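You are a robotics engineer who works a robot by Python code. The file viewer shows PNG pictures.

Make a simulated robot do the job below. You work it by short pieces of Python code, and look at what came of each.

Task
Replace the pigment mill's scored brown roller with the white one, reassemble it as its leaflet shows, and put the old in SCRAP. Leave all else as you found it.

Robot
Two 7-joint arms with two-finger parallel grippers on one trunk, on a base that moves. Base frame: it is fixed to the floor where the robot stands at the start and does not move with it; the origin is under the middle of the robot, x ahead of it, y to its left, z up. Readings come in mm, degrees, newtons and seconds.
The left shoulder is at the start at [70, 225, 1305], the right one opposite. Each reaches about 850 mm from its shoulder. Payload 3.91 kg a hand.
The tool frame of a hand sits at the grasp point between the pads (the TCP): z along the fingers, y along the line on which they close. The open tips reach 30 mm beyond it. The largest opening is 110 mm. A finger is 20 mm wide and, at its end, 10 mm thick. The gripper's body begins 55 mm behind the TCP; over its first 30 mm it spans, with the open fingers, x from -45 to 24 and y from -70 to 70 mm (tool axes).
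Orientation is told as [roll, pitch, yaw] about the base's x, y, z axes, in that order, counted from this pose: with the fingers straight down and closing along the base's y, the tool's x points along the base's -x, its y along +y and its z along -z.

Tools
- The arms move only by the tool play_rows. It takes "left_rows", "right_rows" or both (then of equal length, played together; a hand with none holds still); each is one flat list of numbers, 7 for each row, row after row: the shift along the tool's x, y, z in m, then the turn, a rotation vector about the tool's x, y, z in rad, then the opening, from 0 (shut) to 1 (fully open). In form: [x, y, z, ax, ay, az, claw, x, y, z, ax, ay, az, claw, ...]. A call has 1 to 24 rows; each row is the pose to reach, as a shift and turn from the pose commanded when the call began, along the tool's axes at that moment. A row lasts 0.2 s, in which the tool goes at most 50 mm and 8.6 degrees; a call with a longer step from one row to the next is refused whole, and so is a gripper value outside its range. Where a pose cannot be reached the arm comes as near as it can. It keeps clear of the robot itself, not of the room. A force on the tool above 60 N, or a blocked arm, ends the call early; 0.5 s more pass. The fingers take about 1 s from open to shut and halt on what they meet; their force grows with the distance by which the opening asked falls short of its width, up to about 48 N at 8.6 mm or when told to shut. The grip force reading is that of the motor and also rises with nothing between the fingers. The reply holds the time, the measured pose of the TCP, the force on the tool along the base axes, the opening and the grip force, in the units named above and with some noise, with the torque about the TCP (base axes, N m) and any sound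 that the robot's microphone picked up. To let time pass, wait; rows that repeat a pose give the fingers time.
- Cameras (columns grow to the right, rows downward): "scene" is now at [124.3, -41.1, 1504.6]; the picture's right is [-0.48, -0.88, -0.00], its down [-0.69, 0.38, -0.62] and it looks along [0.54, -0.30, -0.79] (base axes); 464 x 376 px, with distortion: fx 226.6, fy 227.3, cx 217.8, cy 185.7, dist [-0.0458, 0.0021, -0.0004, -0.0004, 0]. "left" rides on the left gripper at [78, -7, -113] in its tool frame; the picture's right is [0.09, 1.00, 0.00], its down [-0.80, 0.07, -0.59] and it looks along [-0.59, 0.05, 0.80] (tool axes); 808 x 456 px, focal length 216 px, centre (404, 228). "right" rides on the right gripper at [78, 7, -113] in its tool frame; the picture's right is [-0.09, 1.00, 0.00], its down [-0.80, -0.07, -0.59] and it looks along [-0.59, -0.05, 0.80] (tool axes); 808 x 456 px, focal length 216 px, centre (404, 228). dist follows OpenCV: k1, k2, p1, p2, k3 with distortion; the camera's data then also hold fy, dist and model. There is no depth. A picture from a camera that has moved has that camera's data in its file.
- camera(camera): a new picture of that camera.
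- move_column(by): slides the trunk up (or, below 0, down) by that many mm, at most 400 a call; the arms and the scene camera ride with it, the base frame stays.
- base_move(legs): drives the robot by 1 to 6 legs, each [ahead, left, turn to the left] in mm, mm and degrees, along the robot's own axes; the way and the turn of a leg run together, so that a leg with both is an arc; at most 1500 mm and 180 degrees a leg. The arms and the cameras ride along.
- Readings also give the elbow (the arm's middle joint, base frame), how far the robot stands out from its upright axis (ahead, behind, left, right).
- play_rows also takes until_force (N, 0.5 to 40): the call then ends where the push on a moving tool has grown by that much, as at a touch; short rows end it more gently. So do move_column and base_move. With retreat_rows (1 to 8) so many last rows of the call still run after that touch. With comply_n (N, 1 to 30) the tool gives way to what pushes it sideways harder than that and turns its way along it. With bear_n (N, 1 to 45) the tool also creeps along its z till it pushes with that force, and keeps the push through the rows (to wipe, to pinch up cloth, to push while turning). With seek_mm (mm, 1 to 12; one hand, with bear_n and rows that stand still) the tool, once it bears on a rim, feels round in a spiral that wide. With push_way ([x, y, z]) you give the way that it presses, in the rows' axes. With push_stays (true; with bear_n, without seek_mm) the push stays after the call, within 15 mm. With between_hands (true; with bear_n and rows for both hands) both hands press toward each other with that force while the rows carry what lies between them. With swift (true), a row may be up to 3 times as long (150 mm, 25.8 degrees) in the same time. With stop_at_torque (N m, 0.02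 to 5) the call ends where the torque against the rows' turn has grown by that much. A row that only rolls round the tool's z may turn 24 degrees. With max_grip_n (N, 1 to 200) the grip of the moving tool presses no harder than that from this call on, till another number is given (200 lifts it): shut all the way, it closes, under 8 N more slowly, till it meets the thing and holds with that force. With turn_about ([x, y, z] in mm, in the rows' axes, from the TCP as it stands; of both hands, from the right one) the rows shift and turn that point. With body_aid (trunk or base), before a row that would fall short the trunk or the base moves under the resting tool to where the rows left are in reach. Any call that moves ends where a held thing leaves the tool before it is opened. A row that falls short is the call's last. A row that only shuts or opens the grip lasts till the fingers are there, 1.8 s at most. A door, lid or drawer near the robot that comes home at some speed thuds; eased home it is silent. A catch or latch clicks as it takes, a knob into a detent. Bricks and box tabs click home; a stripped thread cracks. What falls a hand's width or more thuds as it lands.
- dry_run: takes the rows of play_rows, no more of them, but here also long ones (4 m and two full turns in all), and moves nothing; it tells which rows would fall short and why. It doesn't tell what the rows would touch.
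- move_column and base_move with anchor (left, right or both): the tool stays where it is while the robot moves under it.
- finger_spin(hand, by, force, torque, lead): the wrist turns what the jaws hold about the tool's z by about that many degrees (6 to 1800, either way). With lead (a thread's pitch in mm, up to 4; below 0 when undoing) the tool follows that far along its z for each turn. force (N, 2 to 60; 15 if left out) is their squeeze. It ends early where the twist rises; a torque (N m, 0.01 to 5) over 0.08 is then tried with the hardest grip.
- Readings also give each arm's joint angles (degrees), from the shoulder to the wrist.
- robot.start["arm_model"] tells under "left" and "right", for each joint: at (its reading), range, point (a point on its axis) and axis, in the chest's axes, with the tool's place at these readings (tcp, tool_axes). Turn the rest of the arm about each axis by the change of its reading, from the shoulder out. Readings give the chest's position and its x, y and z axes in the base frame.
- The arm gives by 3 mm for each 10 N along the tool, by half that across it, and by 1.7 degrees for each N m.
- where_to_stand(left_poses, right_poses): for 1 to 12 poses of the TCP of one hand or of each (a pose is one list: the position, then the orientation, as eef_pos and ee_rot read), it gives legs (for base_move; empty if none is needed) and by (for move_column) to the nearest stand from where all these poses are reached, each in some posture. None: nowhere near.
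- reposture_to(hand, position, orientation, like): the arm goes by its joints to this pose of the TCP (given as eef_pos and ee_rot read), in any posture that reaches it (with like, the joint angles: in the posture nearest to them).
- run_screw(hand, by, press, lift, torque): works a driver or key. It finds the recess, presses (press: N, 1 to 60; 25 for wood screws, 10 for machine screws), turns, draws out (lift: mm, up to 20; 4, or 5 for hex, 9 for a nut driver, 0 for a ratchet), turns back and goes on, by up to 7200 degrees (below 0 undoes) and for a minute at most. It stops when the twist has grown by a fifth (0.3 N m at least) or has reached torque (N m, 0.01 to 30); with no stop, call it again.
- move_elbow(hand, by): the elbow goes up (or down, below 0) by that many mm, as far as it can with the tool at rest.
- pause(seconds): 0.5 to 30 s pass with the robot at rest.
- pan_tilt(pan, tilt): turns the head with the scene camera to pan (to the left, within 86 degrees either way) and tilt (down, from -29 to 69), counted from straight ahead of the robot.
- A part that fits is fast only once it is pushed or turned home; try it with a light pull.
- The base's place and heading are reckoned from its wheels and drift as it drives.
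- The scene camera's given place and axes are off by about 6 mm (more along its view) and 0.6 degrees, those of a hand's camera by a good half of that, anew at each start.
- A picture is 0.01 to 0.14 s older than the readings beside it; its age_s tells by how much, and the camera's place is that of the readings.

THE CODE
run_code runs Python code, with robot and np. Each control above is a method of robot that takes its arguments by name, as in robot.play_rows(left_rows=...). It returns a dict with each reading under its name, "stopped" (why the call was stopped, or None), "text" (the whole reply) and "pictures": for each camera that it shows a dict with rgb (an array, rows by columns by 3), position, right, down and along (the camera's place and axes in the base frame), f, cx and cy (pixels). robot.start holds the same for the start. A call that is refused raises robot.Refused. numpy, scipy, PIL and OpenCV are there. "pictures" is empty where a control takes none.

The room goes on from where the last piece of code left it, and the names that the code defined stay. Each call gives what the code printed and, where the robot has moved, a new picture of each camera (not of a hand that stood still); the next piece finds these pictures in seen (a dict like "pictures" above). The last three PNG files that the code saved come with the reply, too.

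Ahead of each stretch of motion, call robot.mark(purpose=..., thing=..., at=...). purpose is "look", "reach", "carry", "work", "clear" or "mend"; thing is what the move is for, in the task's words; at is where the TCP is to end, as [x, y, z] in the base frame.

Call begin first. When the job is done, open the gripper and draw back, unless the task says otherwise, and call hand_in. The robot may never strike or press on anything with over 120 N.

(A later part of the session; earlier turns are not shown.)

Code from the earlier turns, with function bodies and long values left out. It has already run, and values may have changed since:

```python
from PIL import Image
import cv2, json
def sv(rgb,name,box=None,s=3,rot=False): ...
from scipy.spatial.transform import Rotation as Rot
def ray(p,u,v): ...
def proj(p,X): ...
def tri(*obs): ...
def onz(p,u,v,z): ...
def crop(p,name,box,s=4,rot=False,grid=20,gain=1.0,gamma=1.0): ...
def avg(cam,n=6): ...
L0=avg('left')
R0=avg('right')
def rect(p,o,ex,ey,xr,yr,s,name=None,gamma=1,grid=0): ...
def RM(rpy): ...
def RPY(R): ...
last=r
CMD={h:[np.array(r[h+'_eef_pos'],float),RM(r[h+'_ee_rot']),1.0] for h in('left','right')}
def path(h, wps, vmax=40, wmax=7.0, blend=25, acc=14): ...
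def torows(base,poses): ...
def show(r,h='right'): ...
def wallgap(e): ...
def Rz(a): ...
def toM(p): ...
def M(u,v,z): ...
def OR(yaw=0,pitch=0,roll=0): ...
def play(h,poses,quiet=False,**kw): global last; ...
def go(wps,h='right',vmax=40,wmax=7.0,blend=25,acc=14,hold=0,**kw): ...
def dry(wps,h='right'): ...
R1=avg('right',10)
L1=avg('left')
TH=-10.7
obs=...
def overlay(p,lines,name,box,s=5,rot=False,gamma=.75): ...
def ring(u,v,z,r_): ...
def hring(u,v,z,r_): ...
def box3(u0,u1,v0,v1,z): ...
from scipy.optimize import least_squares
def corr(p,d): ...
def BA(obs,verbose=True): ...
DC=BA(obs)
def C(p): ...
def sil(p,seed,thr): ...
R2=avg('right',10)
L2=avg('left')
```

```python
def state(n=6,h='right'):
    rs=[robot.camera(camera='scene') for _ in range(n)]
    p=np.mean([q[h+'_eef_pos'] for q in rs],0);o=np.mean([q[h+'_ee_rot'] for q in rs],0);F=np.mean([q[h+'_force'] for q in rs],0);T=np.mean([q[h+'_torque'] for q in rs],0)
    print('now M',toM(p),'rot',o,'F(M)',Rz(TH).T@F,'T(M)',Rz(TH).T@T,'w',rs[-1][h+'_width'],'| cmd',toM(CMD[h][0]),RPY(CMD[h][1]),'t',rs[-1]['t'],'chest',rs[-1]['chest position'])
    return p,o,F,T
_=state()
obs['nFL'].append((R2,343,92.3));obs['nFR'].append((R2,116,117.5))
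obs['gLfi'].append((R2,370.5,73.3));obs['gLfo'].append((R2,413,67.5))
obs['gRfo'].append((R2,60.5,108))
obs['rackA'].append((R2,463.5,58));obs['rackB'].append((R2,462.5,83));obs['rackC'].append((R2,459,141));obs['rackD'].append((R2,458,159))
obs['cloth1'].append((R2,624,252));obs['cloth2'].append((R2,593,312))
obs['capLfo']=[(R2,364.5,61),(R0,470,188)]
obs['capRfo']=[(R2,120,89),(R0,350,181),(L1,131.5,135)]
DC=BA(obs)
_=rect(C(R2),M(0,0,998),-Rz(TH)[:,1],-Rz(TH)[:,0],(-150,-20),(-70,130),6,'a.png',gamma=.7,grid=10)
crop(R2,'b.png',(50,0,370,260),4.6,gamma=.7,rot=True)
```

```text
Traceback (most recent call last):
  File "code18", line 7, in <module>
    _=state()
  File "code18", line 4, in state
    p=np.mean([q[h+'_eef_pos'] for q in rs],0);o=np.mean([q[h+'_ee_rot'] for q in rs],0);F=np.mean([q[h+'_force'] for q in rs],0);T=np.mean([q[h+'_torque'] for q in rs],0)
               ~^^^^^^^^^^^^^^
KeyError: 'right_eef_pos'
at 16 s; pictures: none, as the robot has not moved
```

```python
q=robot.camera(camera='right');print(q.keys(),q['text'])
print(last['text'])
def camtool(p):
    A=np.stack([p['right'],p['down'],p['along']],1);return A,np.array(p['position'])
A0,c0_=camtool(robot.start['pictures']['right']);Rt=RM(robot.start['right_ee_rot'])
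print(Rt.T@A0,Rt.T@(c0_-robot.start['right_eef_pos']))
A1,c1_=camtool(R1);print(toM(c1_))
MA=Rt.T@A0
def tcp_from(p):
    A,c=camtool(p);R=A@MA.T;return toM(c-R@[78,7,-113]),RPY(R)
for p in(R0,R1,R2,seen['right']):print(tcp_from(p))
obs['nFL'].append((R2,343,92.3));obs['nFR'].append((R2,116,117.5))
obs['gLfi'].append((R2,370.5,73.3));obs['gLfo'].append((R2,413,67.5))
obs['gRfo'].append((R2,60.5,108))
obs['rackA'].append((R2,463.5,58));obs['rackB'].append((R2,462.5,83));obs['rackC'].append((R2,459,141));obs['rackD'].append((R2,458,159))
obs['cloth1'].append((R2,624,252));obs['cloth2'].append((R2,593,312))
obs['capLfo']=[(R2,364.5,61),(R0,470,188)]
obs['capRfo']=[(R2,120,89),(R0,350,181),(L1,131.5,135)]
DC=BA(obs)
_=rect(C(R2),M(0,0,998),-Rz(TH)[:,1],-Rz(TH)[:,0],(-150,-20),(-70,130),6,'a.png',gamma=.7,grid=10)
crop(R2,'b.png',(50,0,370,260),4.6,gamma=.7,rot=True)
```

```text
dict_keys(['stopped', 'text', 'taken', 'pictures']) taken
t: 16.4
left_eef_pos: [639.4, -48.6, 1214.9]
left_ee_rot: [0.0, -21.9, -54.7]
left_force: [-0.3, 0.9, -0.9]
left_torque: [-0.01, 0.01, -0.01]
left_width: 110.0
left_grasp_force: 0.1
left_joint angles: [123.5, 0.3, -123.9, 60.1, -49.6, 41.4, 109.8]
left_elbow: [328.1, 212.4, 1460.6]
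right_eef_pos: [473.8, -260.5, 1052.0]
right_ee_rot: [0.1, -0.1, -11.0]
right_force: [-0.5, 0.6, 0.3]
right_torque: [-0.03, -0.04, 0.01]
right_width: 44.5
right_grasp_force: 0.1
right_joint angles: [-51.2, 136.7, 39.7, 107.8, -61.3, 19.3, 158.3]
right_elbow: [258.1, -421.9, 1434.5]
right joints allow a turn about the tool's z of: [20.0, -330.0]
trunk travel left (down, up): [-800.0, 140.0]
robot x, y, heading: [1.1, -0.8, 0.2]
stands out: [704.0, 265.0, 289.0, 504.0]
chest position: [7.3, -1.9, 1304.7]
chest axes: [[1.0, 0.0, -0.0047], [0.0, 1.0, 0.0012], [0.0047, -0.0012, 1.0]]
head pan, tilt: [-31.9, 44.9]
[[-0.09 -0.8  -0.59]
 [ 1.   -0.07 -0.05]
 [ 0.   -0.59  0.81]] [  80.31    7.56 -113.81]
[ -50.79   13.8  1243.1 ]
(array([-146.23,  -16.59, 1147.12]), array([ 0.2, -0.1, -0.1]))
(array([  27.86,    7.09, 1130.54]), array([ -0.01,  -0.32, -10.48]))
(array([ -10.89,  106.48, 1051.87]), array([  0.27,  -0.3 , -10.99]))
(array([ -10.89,  106.48, 1051.87]), array([  0.27,  -0.3 , -10.99]))
L [ 3.19 -0.15 -0.02 -0.18  0.11 -0.04] R [ 0.73  1.4   4.39 -0.09  0.02 -0.34] rms 1.5645247891920604
nFL [ -76.57   75.8  1006.83]
nFR [ -76.11  -75.45 1006.  ]
nBL [  84.07   75.73 1006.91]
nBR [  84.1   -75.09 1007.24]
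hBL [  55.22   54.84 1026.79]
hFL [  -2.56   54.82 1026.71]
hFR [  -2.07  -54.25 1024.24]
hBR [  56.29  -54.86 1024.82]
pinL [ 26.18  75.35 993.5 ]
pinR [ 27.85 -76.32 989.4 ]
gLfi [-84.34  92.73 996.83]
gLfo [-84.74 119.26 996.33]
gLfootf [-83.76 117.95 914.35]
gLfootb [ 91.87 117.64 914.22]
gRfo [ -83.81 -117.95  997.4 ]
earFL [ 13.    85.78 992.39]
redmark [ 26.78 117.17 915.09]
blackmark [ -6.96 116.51 913.91]
rackA [-87.33 173.72 886.73]
rackB [-66.28 174.07 886.67]
rackC [ -7.16 174.5  887.26]
rackD [ 14.49 174.66 887.16]
rackE [-66.15 324.43 887.37]
rackF [ -7.02 323.69 887.17]
rackG [ 14.22 324.65 886.72]
cloth1 [191.83 457.2  896.09]
cloth2 [368.44 450.08 898.68]
leafBR [ 134.74 -325.74  837.52]
capLfo [-91.38  86.18 969.61]
capRfo [-90.68 -84.42 983.27]
at 16 s; pictures: a.png, b.png
```

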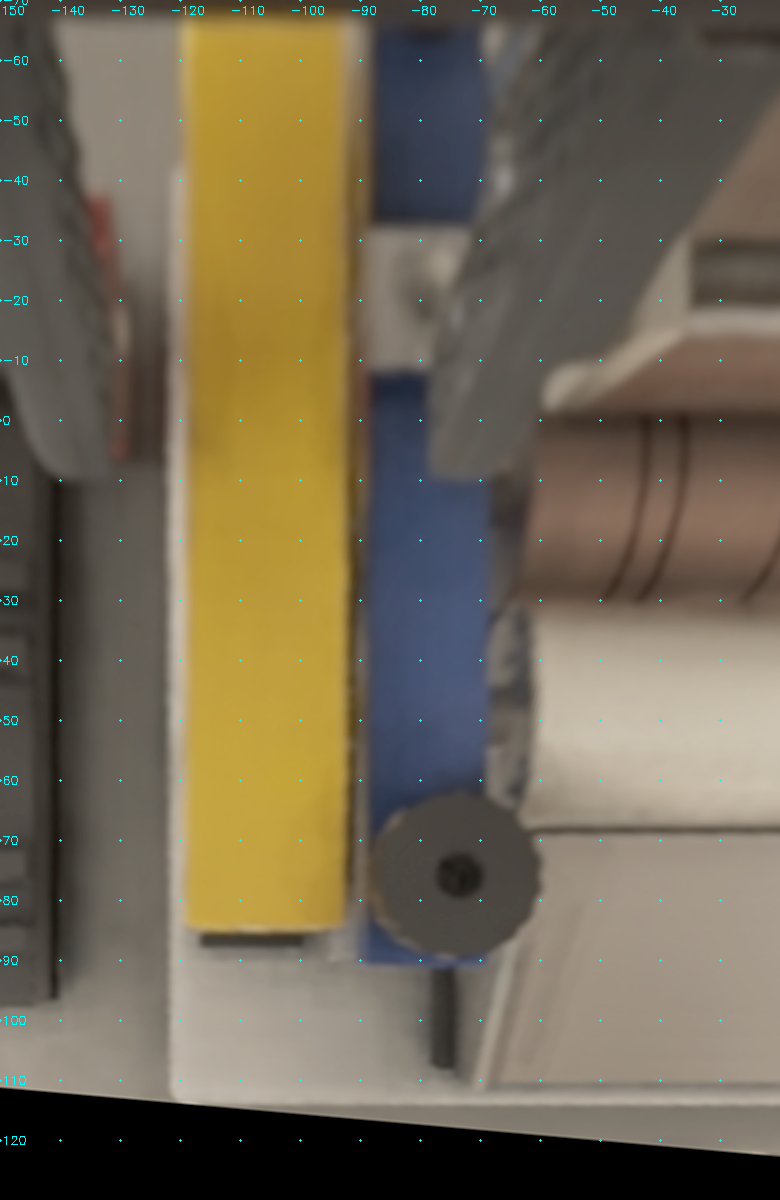

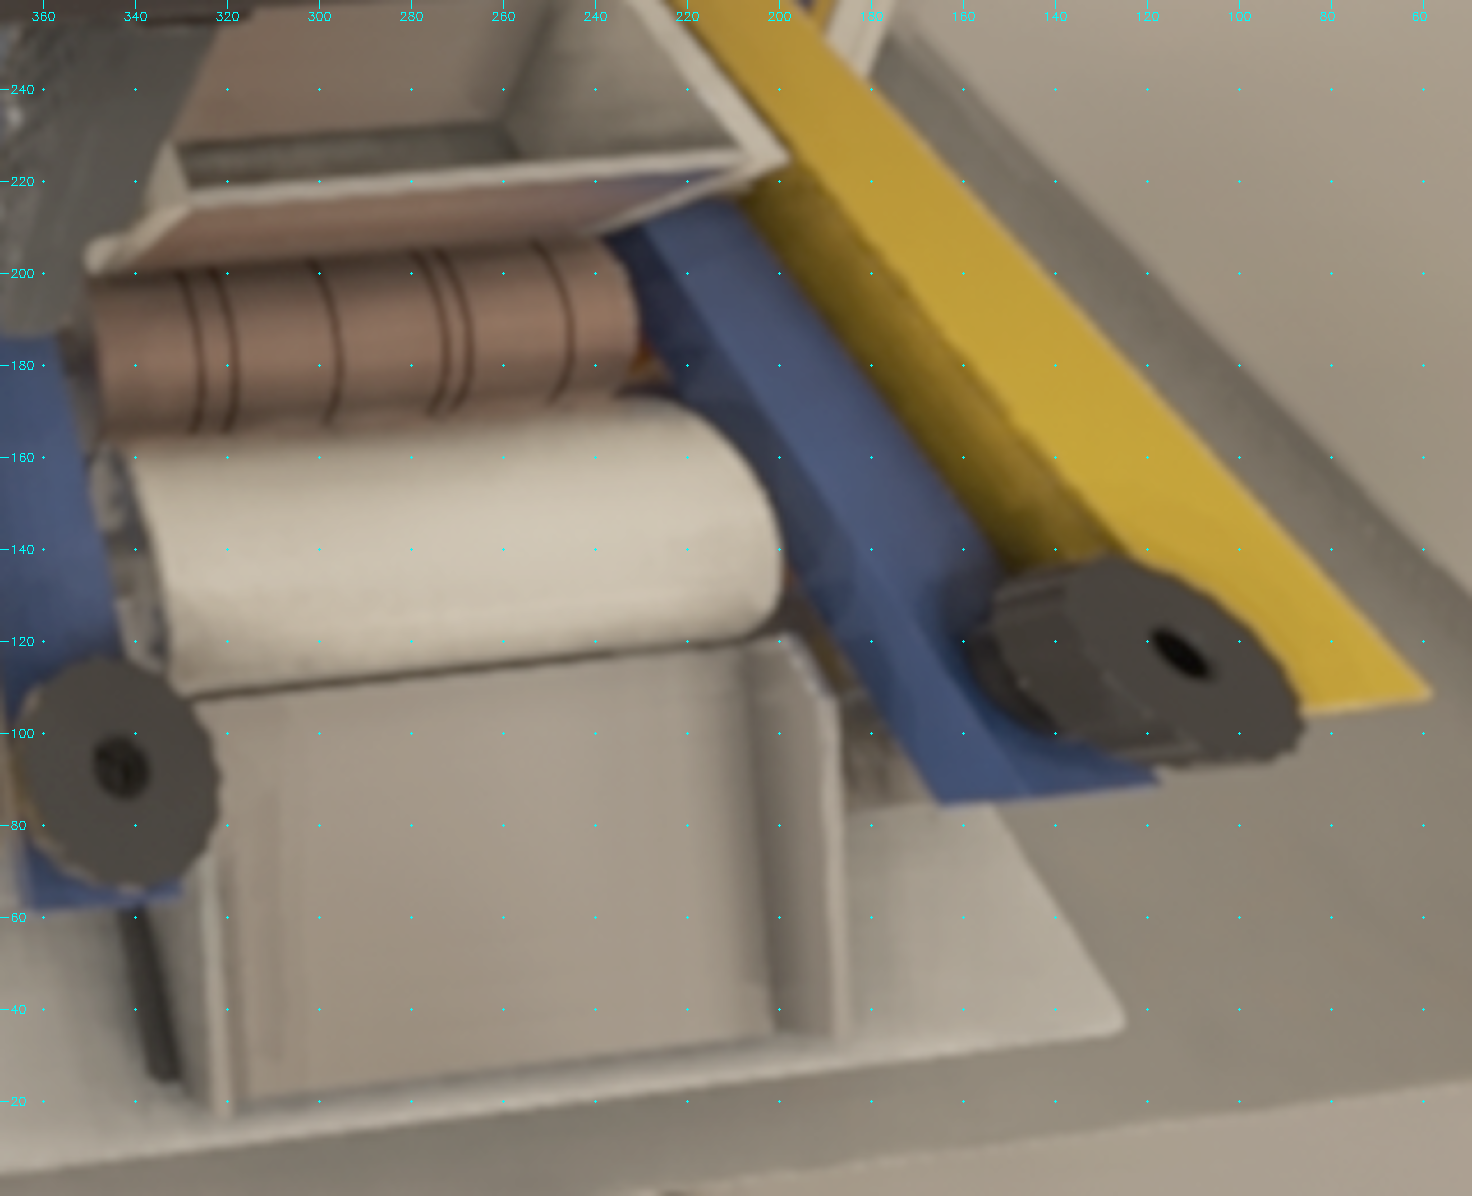

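```python
for k in('capLfo','capRfo'):obs.pop(k)
DC=BA(obs,False);print(DC)
r=go([(M(-6,106,1014),OR(),44)],vmax=20,until_force=4,hold=1)
R3=avg('right',6);R3['cam']='R'
crop(R3,'a.png',(300,40,500,260),5,gamma=.7,rot=True)
```

```text
{'L': array([ 3.11, -0.29, -0.06, -0.19,  0.11, -0.01]), 'R': array([ 0.72,  1.16,  4.47, -0.08, -0.05, -0.33])}
t 18.7 pos [476.8, -261.2, 1016.9] M [  -6.8  106.3 1016.9] rot [0.2, -0.1, -11.0] F [0.4, 0.2, 0.0] T [-0.01, 0.02, 0.0] w 44.5 gf 0.1 
   q [-55.7, 137.6, 38.6, 106.2, -57.7, 16.3, 158.3] elb [268.1, -420.1, 1423.9] wallgap 181 stop stopped in row 4 (right hand): the force on the tool changed by as much as was asked; the commanded pose now lies on the row's line, as far along as the tool got
   >> right joints allow a turn about the tool's z of: [10.0, -330.0]
   >> stopped in row 4 (right hand): the force on the tool changed by as much as was asked; the commanded pose now lies on the row's line, as far along as the tool got
at 19 s; pictures: scene, right, a.png
```

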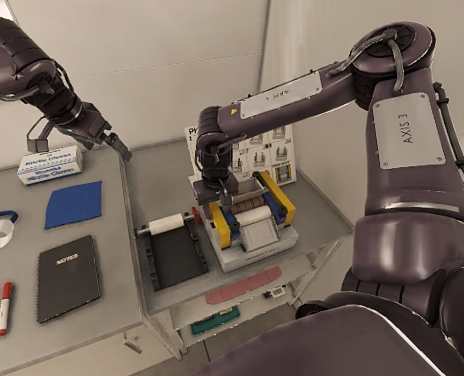

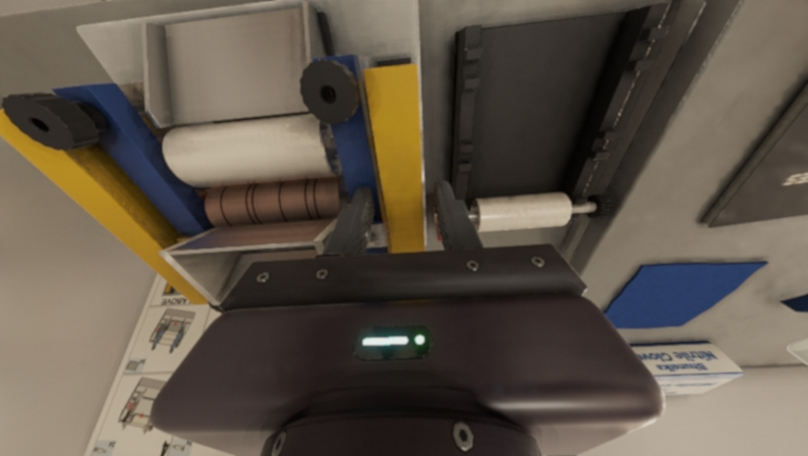

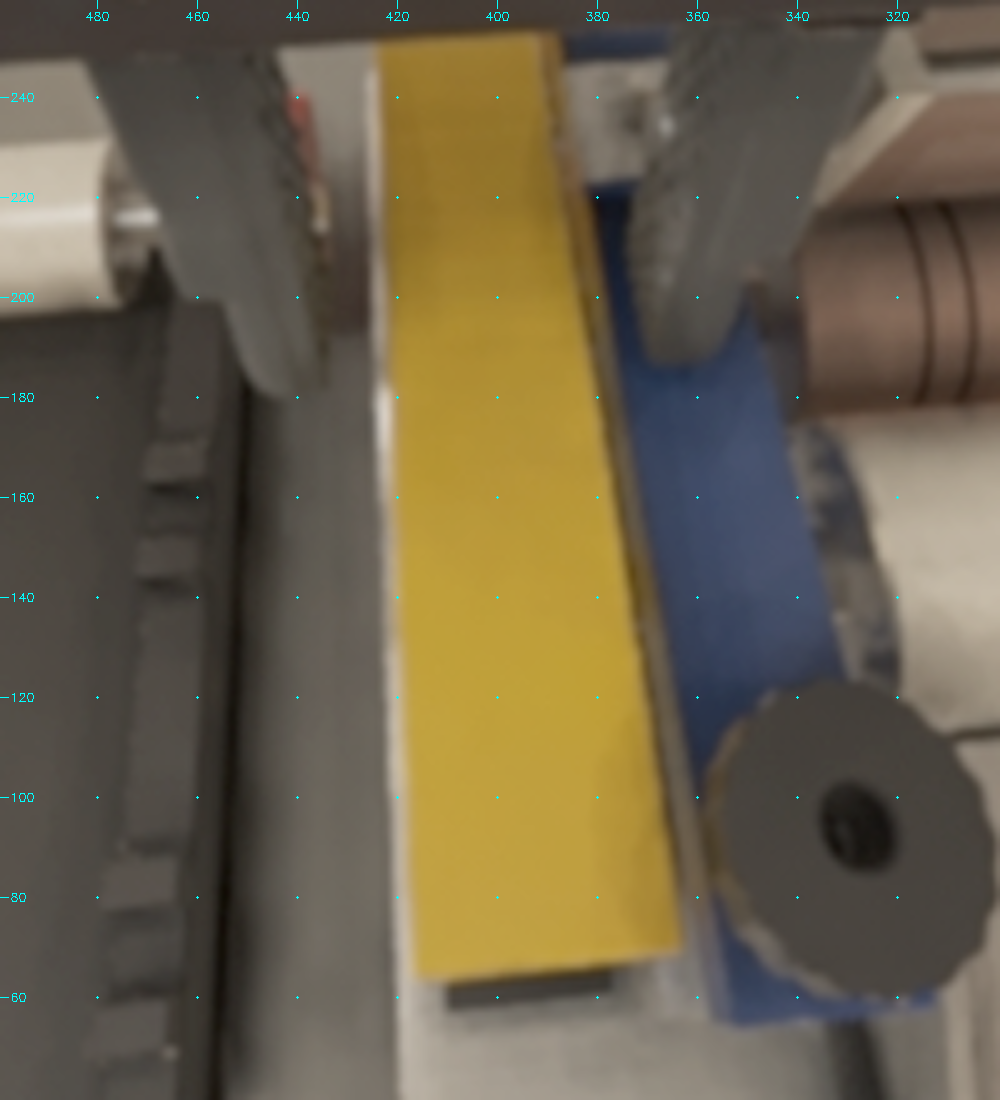

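```python
def grip(w,h='right',n=1,dz=0,**kw):
    p,R,_=CMD[h];return play(h,[(p+[0,0,dz],R,w/110)]*n,**kw)
CMD['right'][1]=RM([0.1,-0.1,-11.0])
r=grip(0,dz=1.0,n=3,max_grip_n=25)
GP={'guardL':[CMD['right'][0].copy(),CMD['right'][1].copy()]}
robot.mark(purpose="carry",thing="left guard",at=list(M(-30,415,1001)))
p=CMD['right'][0]
r=go([(p+[0,0,30],)],vmax=10,until_force=12,hold=2)
for yaw in(0,10,20):
    print(yaw);dry([(M(-7,106,1125),),(M(-30,415,1100),OR(yaw)),(M(-30,415,1001),OR(yaw))])
```

```text
t 19.8 pos [476.4, -261.5, 1019.4] M [  -7.1  105.9 1019.4] rot [0.2, -0.2, -11.0] F [-0.2, 0.8, -0.9] T [0.02, -0.02, -0.01] w 26.2 gf 23.8 
   q [-55.5, 137.4, 38.6, 106.4, -57.7, 16.2, 158.3] elb [266.3, -418.6, 1420.1] wallgap 182 stop None
   >> right joints allow a turn about the tool's z of: [10.0, -330.0]
   >> heard: pop
t 21.5 pos [475.5, -261.2, 1048.7] M [  -8.1  106.  1048.7] rot [0.2, -0.1, -10.9] F [-0.1, 0.0, -1.3] T [-0.02, -0.02, 0.0] w 26.4 gf 23.8 
   q [-51.3, 136.9, 39.3, 107.5, -60.8, 19.3, 158.1] elb [258.0, -421.7, 1435.8] wallgap 177 stop None
   >> right joints allow a turn about the tool's z of: [20.0, -330.0]
0
right hand would fall short: row 4, 5, 6, 7, 8, 9 (row 4: joint 1, 2, 5 at its end (1 is at the shoulder); short by 20.0 mm and 0.0 degrees; the last pose is in reach with the trunk moved by -50.0 mm; with body_aid the robot looks for a place from which the rows are in reach)
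10
right hand would fall short: row 4, 5, 6, 7, 8, 9 (row 4: joint 1, 2, 5 at its end (1 is at the shoulder); short by 20.0 mm and 1.0 degrees; the last pose is in reach with the trunk moved by -50.0 mm; with body_aid the robot looks for a place from which the rows are in reach)
20
right hand would fall short: row 4, 5, 6, 7, 8, 9 (row 4: joint 1, 2, 5 at its end (1 is at the shoulder); short by 20.0 mm and 1.0 degrees; the last pose is in reach with the trunk moved by -50.0 mm; with body_aid the robot looks for a place from which the rows are in reach)
at 22 s; pictures: scene, right
```

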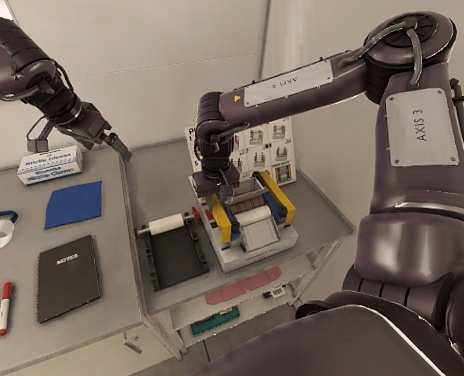

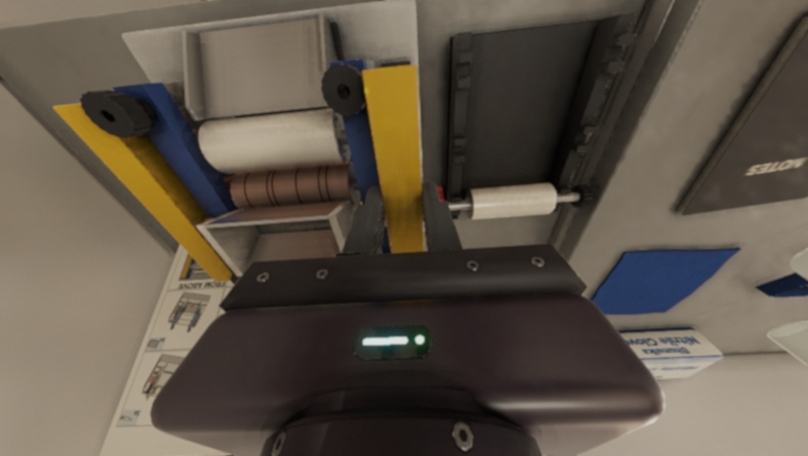

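```python
AM=robot.start['arm_model']
def fk(q,h='right'):
    m=AM[h];R=np.eye(3);t=np.zeros(3);pts=[]
    for i in range(7):
        a=np.array(m['axis'][i]);a=a/np.linalg.norm(a);p=np.array(m['point'][i])
        pts.append(R@p+t)
        Ri=Rot.from_rotvec(a*np.radians(q[i]-m['at'][i])).as_matrix()
        t=R@(p-Ri@p)+t;R=R@Ri
    return R@m['tcp']+t,R@np.array(m['tool_axes']).T,np.array(pts)
def ik(p,R,q0,chest,h='right',heading=0,w0=0.02,elb=None):
    rg=np.array(AM[h]['range']);Rc=Rz(heading);pc=Rc.T@(np.array(p)-chest);RR=Rc.T@R
    def res(q):
        a,b,pts=fk(q,h)
        out=np.r_[a-pc,Rot.from_matrix(b@RR.T).as_rotvec()*300,w0*(q-q0)]
        return out
    s=least_squares(res,np.clip(q0,rg[:,0]+2.1,rg[:,1]-2.1),bounds=(rg[:,0]+2,rg[:,1]-2))
    a,b,pts=fk(s.x,h)
    return s.x,np.linalg.norm(s.fun[:6]),pts@Rc.T+chest
q0=np.array(last['right_joint angles']);ch=np.array(last['chest position'])
print(fk(q0)[0]+ch,last['right_eef_pos'],fk(q0)[2][3]+ch,last['right_elbow'])
T={'bench':(M(-30,415,1001),OR()),'benchhi':(M(-30,415,1110),OR()),'benchlow':(M(-30,415,930),OR()),'rackrear':(M(84,250,905),OR(90)),'rackfront':(M(-76,250,905),OR(90)),'tray':(M(0,250,885),OR()),'right':(M(0,-240,880),OR()),'rightF':(M(-120,-230,900),OR()),'nutBL':(M(82,76,1022),OR()),'nutBR':(M(82,-76,1022),OR()),'nutFR':(M(-78,-76,1022),OR()),'nutFL':(M(-78,76,1022),OR()),'hi':(M(0,-106,1130),OR())}
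for dz in(0,-80,-140,-200):
    print(dz)
    for k,(p,R) in T.items():
        q,e,pts=ik(p,R,q0,ch+[0,0,dz]);print('  ',k,q.round(0),round(e,1),'gap',round(wallgap(pts[3])))
```

```text
[ 474.   -259.7  1053.57] [475.5, -261.2, 1048.7] [ 259.89 -419.89 1436.85] [258.0, -421.7, 1435.8]
0
   bench [-64. 145.  57. 111. -49.  13. 170.] 170.9 gap 225
   benchhi [-64. 145.  72. 107. -64.  19. 170.] 148.3 gap 227
   benchlow [-64. 145.  48. 113. -39.   8. 170.] 195.9 gap 224
   rackrear [-64. 145.  37. 100. -38.  12.  74.] 130.9 gap 221
   rackfront [-64. 145.  38. 118. -41.   3.  85.] 84.2 gap 221
   tray [-64. 145.  35. 109. -37.   7. 169.] 112.5 gap 221
   right [-64. 125.  -4.  73. -19.  30. 128.] 12.9 gap 126
   rightF [-64.  80.  42.  90. -67.  -4.  91.] 0.0 gap 38
   nutBL [-62. 145.  36.  83. -56.  27. 146.] 0.0 gap 220
   nutBR [-56. 134.  23.  77. -54.  31. 128.] 0.0 gap 164
   nutFR [-18. 121.  -8. 116. -53.  15. 134.] 0.0 gap 94
   nutFL [-48. 126.  34. 121. -61.  10. 159.] 0.0 gap 133
   hi [-26. 119.  18.  94. -77.  26. 119.] 0.0 gap 98
-80
   bench [-64. 145.  68. 108. -60.  18. 170.] 152.5 gap 226
   benchhi [-64. 145.  83. 104. -74.  23. 170.] 143.9 gap 227
   benchlow [-64. 145.  58. 110. -50.  13. 170.] 168.4 gap 225
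   rackrear [-64. 145.  46.  97. -50.  16.  72.] 94.9 gap 223
   rackfront [-64. 145.  50. 117. -54.   8.  88.] 44.6 gap 224
   tray [-64. 145.  45. 107. -49.  11. 169.] 71.0 gap 223
   right [-51. 116.   6.  74. -47.  28. 109.] 0.0 gap 95
   rightF [-64.  76.  57.  94. -82.  -7.  91.] 12.8 gap 37
   nutBL [-53. 145.  38.  83. -65.  33. 142.] 0.0 gap 217
   nutBR [-46. 136.  21.  77. -62.  37. 124.] 0.0 gap 167
   nutFR [ -4. 126.  -9. 118. -61.  25. 133.] 0.0 gap 100
   nutFL [-37. 124.  38. 123. -71.  20. 158.] 0.0 gap 122
   hi [-18. 128.  15.  90. -82.  36. 114.] 0.0 gap 122
-140
   bench [-64. 145.  76. 106. -68.  21. 170.] 145.3 gap 227
   benchhi [-64. 145.  90. 102. -81.  24. 170.] 148.2 gap 227
   benchlow [-64. 145.  66. 108. -58.  17. 170.] 154.4 gap 226
   rackrear [-64. 145.  55.  94. -60.  18.  70.] 76.9 gap 225
   rackfront [-64. 145.  61. 115. -66.  13.  89.] 24.3 gap 226
   tray [-64. 145.  55. 105. -60.  15. 169.] 49.0 gap 225
   right [-37. 118.  -0.  77. -55.  30. 107.] 0.0 gap 95
   rightF [ -9. 135. -43. 107. -28.  30. 120.] 0.0 gap 126
   nutBL [-50. 145.  43.  80. -75.  35. 136.] 0.0 gap 216
   nutBR [-40. 139.  19.  75. -68.  43. 120.] 0.0 gap 180
   nutFR [  2. 124.  -3. 115. -74.  31. 129.] 0.0 gap 95
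   nutFL [-30. 125.  41. 122. -78.  29. 156.] 0.0 gap 122
   hi [-15. 139.   9.  85. -82.  48. 110.] 0.0 gap 160
-200
   bench [-64. 145.  84. 104. -76.  23. 170.] 144.2 gap 227
   benchhi [-56. 145.  89. 101. -82.  31. 170.] 157.6 gap 224
   benchlow [-64. 145.  74. 106. -67.  20. 170.] 146.1 gap 227
   rackrear [-64. 145.  64.  90. -70.  20.  66.] 67.2 gap 226
   rackfront [-64. 145.  72. 113. -77.  18.  88.] 12.7 gap 227
   tray [-64. 145.  64. 102. -71.  18. 167.] 35.4 gap 226
   right [-28. 122.  -5.  78. -59.  35. 105.] 0.0 gap 103
   rightF [ -0. 139. -43. 108. -36.  36. 117.] 0.0 gap 136
   nutBL [-44. 145.  45.  78. -82.  38. 132.] 10.9 gap 214
   nutBR [-36. 145.  15.  71. -73.  51. 115.] 0.0 gap 202
   nutFR [  4. 128.   3. 111. -82.  38. 124.] 0.0 gap 104
   nutFL [-21. 130.  40. 118. -82.  38. 153.] 0.0 gap 134
   hi [-11. 145.   4.  82. -82.  55. 106.] 18.5 gap 181
at 22 s; pictures: none, as the robot has not moved
```

```python
rng=np.random.default_rng(0);rg=np.array(AM['right']['range'])
def sols(p,R,chest,heading=0,n=25,h='right'):
    out=[]
    for i in range(n):
        q=rg[:,0]+rng.random(7)*(rg[:,1]-rg[:,0])
        q,e,pts=ik(p,R,q,chest,h,heading,w0=.002)
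        if e<1: out.append((q,pts))
    return sorted(out,key=lambda s:s[1][3][2])
for k in('bench','rackrear','right','nutBL','nutFR'):
    print(k)
    for q,pts in sols(*T[k],ch+[0,0,-40],n=14): print('   ',q.round(0),pts[3].round(0),round(wallgap(pts[3])))
```

```text
bench
    [  97.   -1. -101.   68.  -82.   11.  170.] [ 371. -202. 1300.] 415
    [ 118.   -8. -132.   78.  -49.   36. -170.] [ 340. -167. 1392.] 443
    [ 118.   -8. -132.   78.  -49.   36. -170.] [ 340. -167. 1392.] 443
rackrear
    [  32.   -4.  -12.   73.   13. -105.  -79.] [ 247. -201. 1022.] 392
    [  43.  -13.   20.   55.  -79. -113.   -8.] [ 287. -166. 1063.] 434
    [ 79.  18. -90.  54. -82.  -6.  47.] [ 360. -296. 1213.] 320
    [ 105.    8. -145.   69.  -43.   31.   78.] [ 366. -252. 1327.] 365
right
    [  19.   21.   41.   75.   10. -103.  -44.] [ 177. -344. 1010.] 238
    [  20.   25.   31.   70.   42. -104.  -69.] [ 179. -360. 1019.] 222
    [ 60.  75. -75.  60. -74.   0.  85.] [ 161. -509. 1222.] 73
    [ 61.  75. -76.  60. -74.   1.  85.] [ 161. -509. 1223.] 73
    [  80.   75. -103.   62.  -68.    8.   90.] [ 167. -509. 1245.] 74
    [  85.   75. -111.   63.  -67.   10.   92.] [ 169. -509. 1252.] 75
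    [-64. 114.  18.  69. -47.  25. 108.] [ 197. -495. 1306.] 93
    [-64. 114.  18.  69. -47.  25. 108.] [ 197. -495. 1306.] 93
    [-60. 119.   7.  71. -38.  29. 115.] [ 210. -486. 1322.] 105
    [107.  30. 140.  72.  36.  30. 170.] [ 318. -387. 1326.] 223
    [111.  34. 145.  73.  26.  33. 163.] [ 306. -400. 1337.] 208
nutBL
    [ 105.   44. -111.   77.  -82.   13.  133.] [ 295. -419. 1319.] 187
    [ 105.   44. -111.   77.  -82.   13.  133.] [ 295. -419. 1319.] 187
    [ 117.   39. -132.   81.  -69.   24.  139.] [ 294. -402. 1365.] 203
    [ 118.   39. -133.   81.  -68.   25.  140.] [ 294. -401. 1367.] 204
    [-57. 145.  36.  84. -60.  30. 145.] [ 293. -387. 1391.] 218
    [ 124.   34. -145.   84.  -59.   31.  145.] [ 293. -384. 1394.] 221
nutFR
    [-10. 101.   7. 114. -82.   9. 127.] [ 103. -518. 1322.] 53
    [ -9. 106.   2. 115. -77.  11. 128.] [ 105. -513. 1344.] 58
    [ -8. 107.   0. 115. -75.  12. 128.] [ 106. -510. 1352.] 61
    [ -8. 108.  -0. 115. -74.  13. 129.] [ 106. -509. 1357.] 62
    [140.  -2. 135. 119.  32.  27. 170.] [ 278. -228. 1485.] 371
    [-17. 145. -20. 120. -28.  27. 145.] [ 160. -402. 1492.] 178
at 22 s; pictures: none, as the robot has not moved
```

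```python
import time
T2={'bench':(M(-30,415,1001),OR()),'benchhi':(M(-30,415,1110),OR()),'benchlow':(M(-40,440,930),OR()),'rackrear':(M(84,250,905),OR(90)),'rackfront':(M(-76,250,905),OR(90)),'right':(M(0,-160,960),OR()),'rightlow':(M(0,-230,880),OR()),'nutBL':(M(82,76,1022),OR()),'nutBR':(M(82,-76,1022),OR()),'nutFR':(M(-78,-76,1022),OR()),'nutFL':(M(-78,76,1022),OR()),'hi':(M(0,-106,1130),OR())}
def ikm(p,R,chest,heading,q0=np.array([-25,125,15,100,-55,25,130.]),h='right'):
    rg=np.array(AM[h]['range']);Rc=Rz(heading);pc=Rc.T@(np.array(p)-chest);RR=Rc.T@R
    def res(q):
        a,b,pts=fk(q,h);m=np.minimum(q-rg[:,0],rg[:,1]-q)
        return np.r_[a-pc,Rot.from_matrix(b@RR.T).as_rotvec()*300,np.exp(-m/8),0.002*(q-q0)]
    s=least_squares(res,q0,xtol=1e-3,ftol=1e-3,max_nfev=25);q=s.x
    return q,np.minimum(q-rg[:,0],rg[:,1]-q).min(),np.linalg.norm(s.fun[:6]),fk(q,h)[2]@Rc.T+chest
print(toM([0,0,0]))
t0=time.time()
for (u,v,hd,dz) in[(-524,278,30,-100),(-524,278,45,-100),(-490,278,30,-100),(-490,330,30,-100),(-490,380,15,-100),(-490,230,45,-100)]:
    c=M(u,v,1305+dz)+Rz(hd)@[5,0,0];o=[]
    for k,(p,R) in T2.items():
        q,m,e,pts=ikm(p,R,c,hd);o.append(f"{k}:{m:.0f}/{e:.0f}/q7 {q[6]:.0f}/q4 {q[3]:.0f}")
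    print((u,v,hd,dz),' '.join(o),round(time.time()-t0))
```

```text
[-523.8   274.41    0.  ]
(-524, 278, 30, -100) bench:-14/1/q7 186/q4 106 benchhi:-12/1/q7 184/q4 103 benchlow:-17/3/q7 189/q4 103 rackrear:23/0/q7 75/q4 101 rackfront:10/0/q7 93/q4 134 right:15/0/q7 105/q4 95 rightlow:26/0/q7 125/q4 83 nutBL:20/0/q7 140/q4 105 nutBR:19/0/q7 116/q4 91 nutFR:1/0/q7 112/q4 121 nutFL:5/0/q7 147/q4 139 hi:3/0/q7 103/q4 97 1
(-524, 278, 45, -100) bench:-17/2/q7 189/q4 119 benchhi:-14/1/q7 186/q4 116 benchlow:-19/4/q7 191/q4 116 rackrear:25/0/q7 75/q4 110 rackfront:2/0/q7 88/q4 142 right:16/0/q7 147/q4 93 rightlow:19/0/q7 113/q4 74 nutBL:12/0/q7 130/q4 106 nutBR:10/0/q7 105/q4 87 nutFR:-15/1/q7 97/q4 113 nutFL:-8/0/q7 132/q4 138 hi:-7/0/q7 90/q4 90 1
(-490, 278, 30, -100) bench:-20/5/q7 192/q4 111 benchhi:-17/3/q7 189/q4 108 benchlow:-21/8/q7 193/q4 107 rackrear:25/0/q7 79/q4 109 rackfront:5/0/q7 98/q4 139 right:11/0/q7 101/q4 100 rightlow:23/0/q7 116/q4 88 nutBL:18/0/q7 142/q4 113 nutBR:16/0/q7 116/q4 98 nutFR:-4/0/q7 109/q4 126 nutFL:-2/0/q7 148/q4 146 hi:-1/0/q7 102/q4 103 2
(-490, 330, 30, -100) bench:-18/4/q7 190/q4 120 benchhi:-16/2/q7 188/q4 117 benchlow:-20/6/q7 192/q4 117 rackrear:28/0/q7 73/q4 111 rackfront:1/0/q7 87/q4 143 right:12/0/q7 97/q4 91 rightlow:28/0/q7 120/q4 77 nutBL:17/0/q7 133/q4 109 nutBR:16/0/q7 108/q4 91 nutFR:-5/0/q7 99/q4 116 nutFL:2/0/q7 133/q4 141 hi:0/0/q7 92/q4 94 3
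(-490, 380, 15, -100) bench:-12/1/q7 184/q4 114 benchhi:-9/0/q7 181/q4 111 benchlow:-15/2/q7 187/q4 111 rackrear:17/0/q7 68/q4 103 rackfront:9/0/q7 81/q4 135 right:23/0/q7 104/q4 85 rightlow:39/0/q7 96/q4 64 nutBL:20/0/q7 131/q4 100 nutBR:22/0/q7 109/q4 82 nutFR:10/0/q7 103/q4 112 nutFL:10/0/q7 134/q4 134 hi:9/0/q7 95/q4 88 4
(-490, 230, 45, -100) bench:-23/11/q7 195/q4 115 benchhi:-21/7/q7 193/q4 112 benchlow:-24/14/q7 196/q4 112 rackrear:27/0/q7 83/q4 115 rackfront:-1/0/q7 102/q4 145 right:-0/0/q7 122/q4 108 rightlow:21/0/q7 132/q4 90 nutBL:11/0/q7 140/q4 117 nutBR:5/0/q7 111/q4 101 nutFR:-19/4/q7 105/q4 126 nutFL:-7/0/q7 145/q4 149 hi:-12/0/q7 98/q4 104 4
at 22 s; pictures: none, as the robot has not moved
```

```python
T2={'gL':(M(170,240,953),OR(90)),'gLhi':(M(120,240,1080),OR(70)),'tray':(M(0,230,885),OR(20)),'rackrear':(M(84,250,905),OR(90)),'rackfront':(M(-76,250,905),OR(90)),'right':(M(15,-150,953),OR()),'rightlow':(M(15,-250,880),OR()),'hop':(M(-125,-230,900),OR(90)),'hopm':(M(26,0,1040),OR(90)),'rol':(M(3,0,1000),OR(90)),'nutBL':(M(82,76,1022),OR()),'nutBR':(M(82,-76,1022),OR()),'nutFR':(M(-78,-76,1022),OR()),'nutFL':(M(-78,76,1022),OR()),'hi':(M(0,-106,1130),OR()),'hiL':(M(0,106,1130),OR())}
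for (u,v,hd,dz) in[(-510,370,12,-80),(-510,350,12,-80),(-500,370,8,-80),(-500,390,5,-80),(-490,370,12,-60),(-510,330,20,-80)]:
    c=M(u,v,1305+dz)+Rz(hd)@[5,0,0];o=[]
    for k,(p,R) in T2.items():
        q,m,e,pts=ikm(p,R,c,hd);o.append(f"{k}:{m:.0f}/{q[3]:.0f}"+('!!' if e>2 else ''))
    print((u,v,hd,dz),' '.join(o))
print('bench edge',[toM(onz(C(L0),u,v,897)) for u,v in[(452,5),(380,245),(808,151)]])
print('cart front',[toM(onz(C(R0),u,v,848)) for u,v in[(193,92),(400,111),(608,136),(256,252)]])
print('robot base',[toM(onz(C(R0),u,v,250)) for u,v in[(472,65),(515,59),(440,45),(556,30)]])
```

```text
(-510, 370, 12, -80) gL:3/71 gLhi:8/84 tray:15/113 rackrear:8/94 rackfront:16/128 right:28/81 rightlow:27/51 hop:22/89 hopm:20/101 rol:22/107 nutBL:21/94 nutBR:24/77 nutFR:16/111 nutFL:14/130 hi:12/87 hiL:12/112
(-510, 350, 12, -80) gL:1/70 gLhi:7/83 tray:13/112 rackrear:7/93 rackfront:16/128 right:27/85 rightlow:36/57 hop:21/93 hopm:20/103 rol:22/109 nutBL:21/95 nutBR:23/80 nutFR:16/114 nutFL:12/132 hi:12/91 hiL:13/113
(-500, 370, 8, -80) gL:-1/69 gLhi:5/82 tray:11/112 rackrear:5/93 rackfront:15/127 right:29/82 rightlow:20/55 hop:22/91 hopm:20/102 rol:23/107 nutBL:20/94 nutBR:22/78 nutFR:18/112 nutFL:14/130 hi:13/88 hiL:12/112
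(-500, 390, 5, -80) gL:-3/65 gLhi:3/79 tray:10/110 rackrear:3/91 rackfront:15/126 right:30/76 rightlow:7/51 hop:23/86 hopm:20/98 rol:23/103 nutBL:18/90 nutBR:21/73 nutFR:19/109 nutFL:16/128 hi:13/84 hiL:12/109
(-490, 370, 12, -60) gL:5/77 gLhi:11/91 tray:13/115 rackrear:8/98 rackfront:14/130 right:27/85 rightlow:35/55 hop:24/89 hopm:21/106 rol:22/111 nutBL:23/99 nutBR:25/83 nutFR:16/114 nutFL:10/134 hi:13/93 hiL:14/118
(-510, 330, 20, -80) gL:10/78 gLhi:12/91 tray:21/117 rackrear:14/99 rackfront:12/132 right:28/88 rightlow:40/64 hop:22/94 hopm:18/108 rol:20/113 nutBL:23/102 nutBR:23/86 nutFR:10/117 nutFL:8/136 hi:9/94 hiL:11/118
bench edge [array([-182.12,  368.99,  897.  ]), array([317.72, 364.41, 897.  ]), array([-185.53, 1181.99,  897.  ])]
cart front [array([-155.67, -359.16,  848.  ]), array([-162.37,  -25.3 ,  848.  ]), array([-160.56,  347.52,  848.  ]), array([ 195.34, -364.07,  848.  ])]
robot base [array([-255.33,  224.28,  250.  ]), array([-288.37,  375.98,  250.  ]), array([-299.35,   94.76,  250.  ]), array([-378.61,  484.62,  250.  ])]
at 22 s; pictures: none, as the robot has not moved
```

```python
print('guardL grasp',toM(GP['guardL'][0]))
robot.mark(purpose="carry",thing="left guard",at=list(M(165,240,953)))
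p=CMD['right'][0]
r=go([(p+[0,0,112],)],vmax=35)
R4=avg('right',6);R4['cam']='R'
r=robot.base_move(legs=[[38,73.5,18]]);show(r)
r=robot.move_column(by=-70);show(r);last=r
def sync():
    for h in('left','right'): CMD[h]=[np.array(last[h+'_eef_pos'],float),RM(last[h+'_ee_rot']),CMD[h][2]]
sync();print(r['robot x, y, heading'],toM(r['chest position']),toM(r['left_eef_pos']))
R5=avg('right',6);R5['cam']='R'
crop(R4,'a.png',(220,0,580,260),4.2,gamma=.7,rot=True)
crop(R5,'b.png',(0,0,808,300),2,gamma=.7,rot=True,grid=40)
```

```text
guardL grasp [  -6.8   106.27 1017.9 ]
t 23.2 pos [476.9, -261.8, 1161.5] M [  -6.6  105.7 1161.5] rot [0.2, -0.1, -10.9] F [-0.7, 0.5, -0.6] T [-0.02, 0.02, 0.0] w 26.4 gf 23.9 
   q [-37.5, 138.1, 41.9, 106.0, -71.7, 32.4, 154.3] elb [222.5, -414.0, 1482.7] wallgap 178 stop None
   >> right joints allow a turn about the tool's z of: [20.0, -330.0]
t 25.2 pos [558.8, -23.9, 1161.6] M [  29.7  354.7 1161.6] rot [0.2, -0.1, 7.1] F [-0.3, 0.5, 0.3] T [0.0, -0.01, 0.0] w 26.4 gf 23.6 
   q [-37.5, 138.1, 41.9, 106.0, -71.6, 32.4, 154.4] elb [363.2, -249.1, 1478.0] wallgap 367 stop None
t 26.6 pos [559.4, -24.8, 1091.9] M [  30.5  353.9 1091.9] rot [0.2, -0.1, 7.1] F [-0.1, 0.0, 0.4] T [-0.05, -0.01, 0.0] w 26.4 gf 23.9 
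   q [-37.6, 138.1, 42.0, 106.0, -71.7, 32.4, 154.4] elb [367.5, -247.4, 1409.6] wallgap 369 stop None
[25.9, 79.4, 18.0] [-507.37  355.47 1234.5 ] [  71.22  618.16 1145.3 ]
at 27 s; pictures: scene, right, left, a.png, b.png
```

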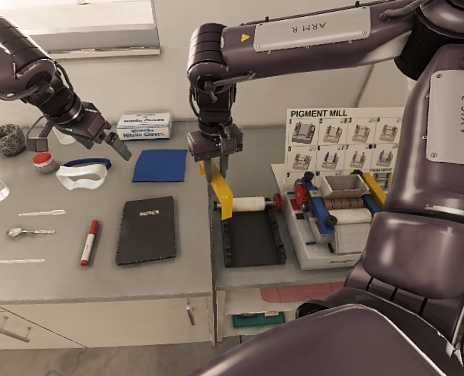

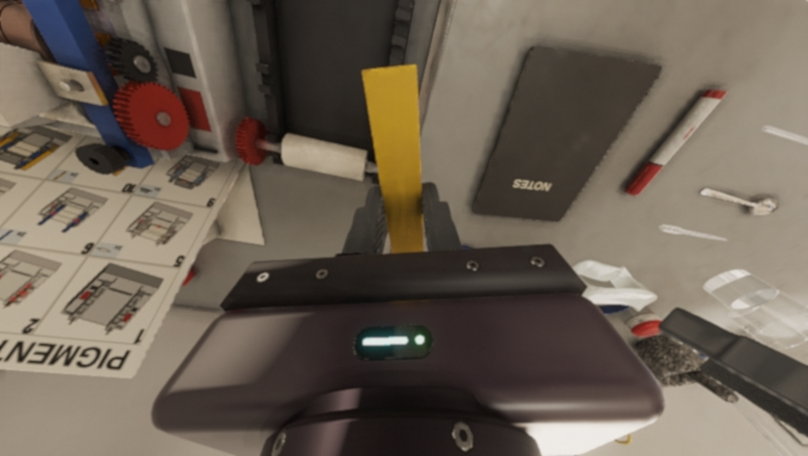

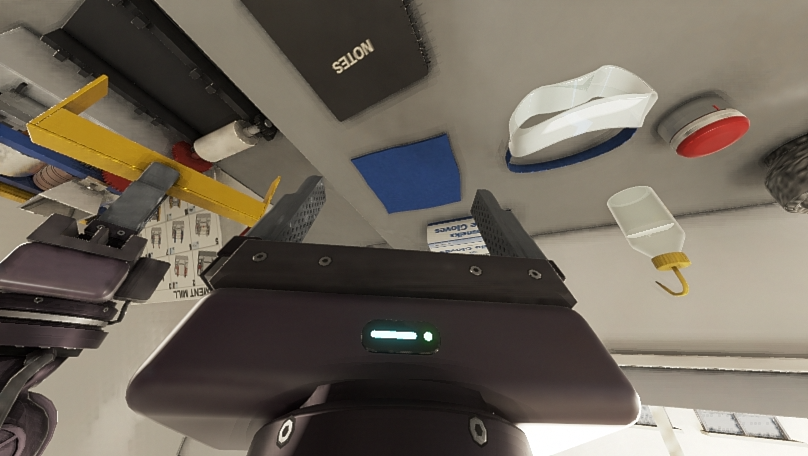

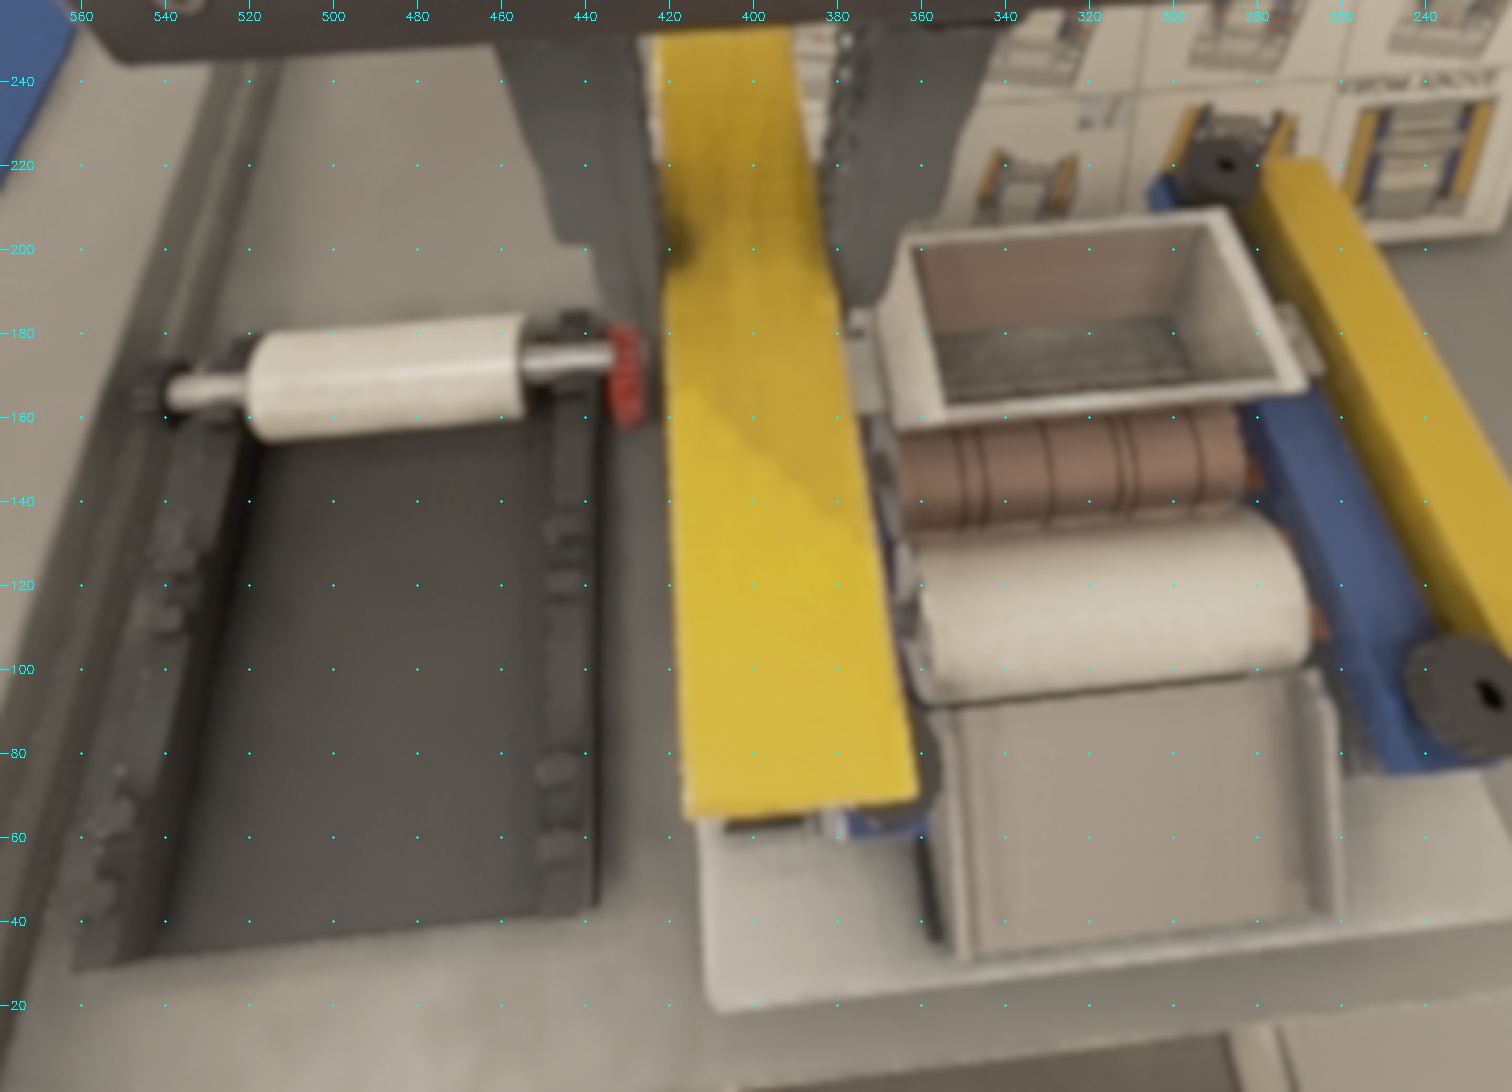

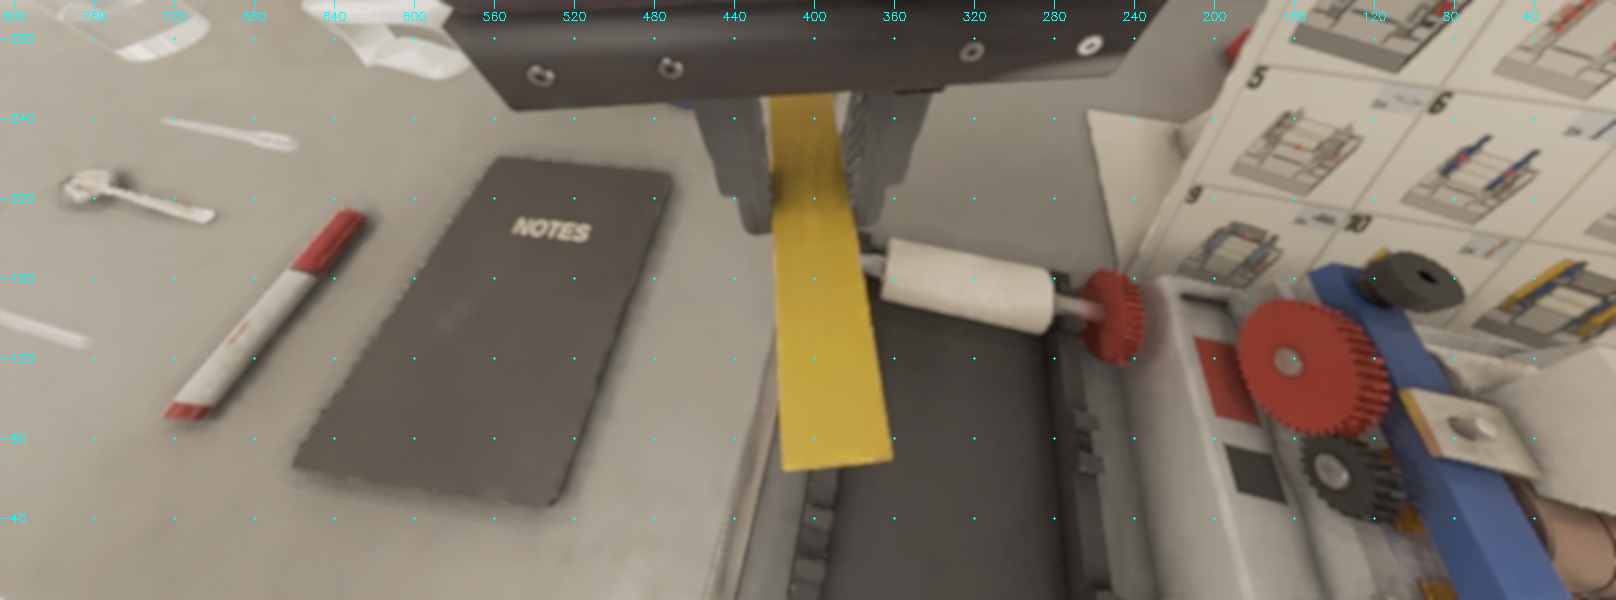

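```python
print('notebook',[toM(onz(C(R5),u,v,905)) for u,v in[(472,212),(531,46)]])
print('bench edge',[toM(onz(C(R5),u,v,897)) for u,v in[(453,2),(425,92)]])
print('nut BL',toM(onz(C(R5),93.5,161,1007)),'pin',toM(onz(C(R5),67,85,993)))
dry([(M(10,412,1040),OR(16)),(M(10,412,995),OR(16))])
```

```text
notebook [array([111.68, 485.87, 905.  ]), array([-93.46, 462.58, 905.  ])]
bench edge [array([-107.25,  372.35,  897.  ]), array([-28.74, 366.73, 897.  ])]
nut BL [  83.44   78.44 1007.  ] pin [ 25.68  76.59 993.  ]
every row is in reach
at 27 s; pictures: scene
```

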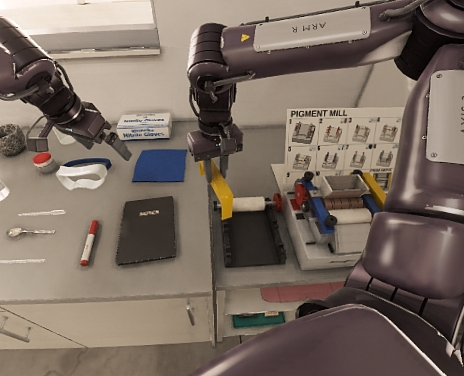

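```python
robot.mark(purpose="carry",thing="left guard",at=list(M(10,420,1002)))
r=go([(M(10,420,1055),OR(14)),(M(10,420,1018),OR(14))],vmax=30)
r=go([(M(10,420,990),OR(14))],vmax=8,until_force=3)
R6=avg('right',4);R6['cam']='R'
```

```text
t 28.2 pos [551.6, 42.9, 1016.9] M [  10.2  419.  1016.9] rot [0.0, 0.1, 3.5] F [-0.6, 0.4, -0.4] T [0.01, 0.04, -0.03] w 26.4 gf 24.0 
   q [-53.6, 145.4, 49.7, 103.7, -65.9, 24.0, 168.3] elb [414.3, -199.8, 1373.2] wallgap 425 stop None
   >> right joints allow a turn about the tool's z of: [10.0, -340.0]
t 29.8 pos [551.8, 44.7, 998.8] M [ 10.1 420.8 998.8] rot [0.0, 0.0, 3.5] F [0.7, 0.4, -0.6] T [0.0, -0.04, 0.0] w 26.4 gf 23.3 
   q [-55.7, 145.7, 49.0, 103.8, -64.1, 21.9, 169.0] elb [417.4, -197.9, 1367.2] wallgap 428 stop stopped in row 4 (right hand): the force on the tool changed by as much as was asked; the commanded pose now lies on the row's line, as far along as the tool got
   >> right joints allow a turn about the tool's z of: [0.0, -340.0]
   >> stopped in row 4 (right hand): the force on the tool changed by as much as was asked; the commanded pose now lies on the row's line, as far along as the tool got
at 30 s; pictures: scene, right
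```

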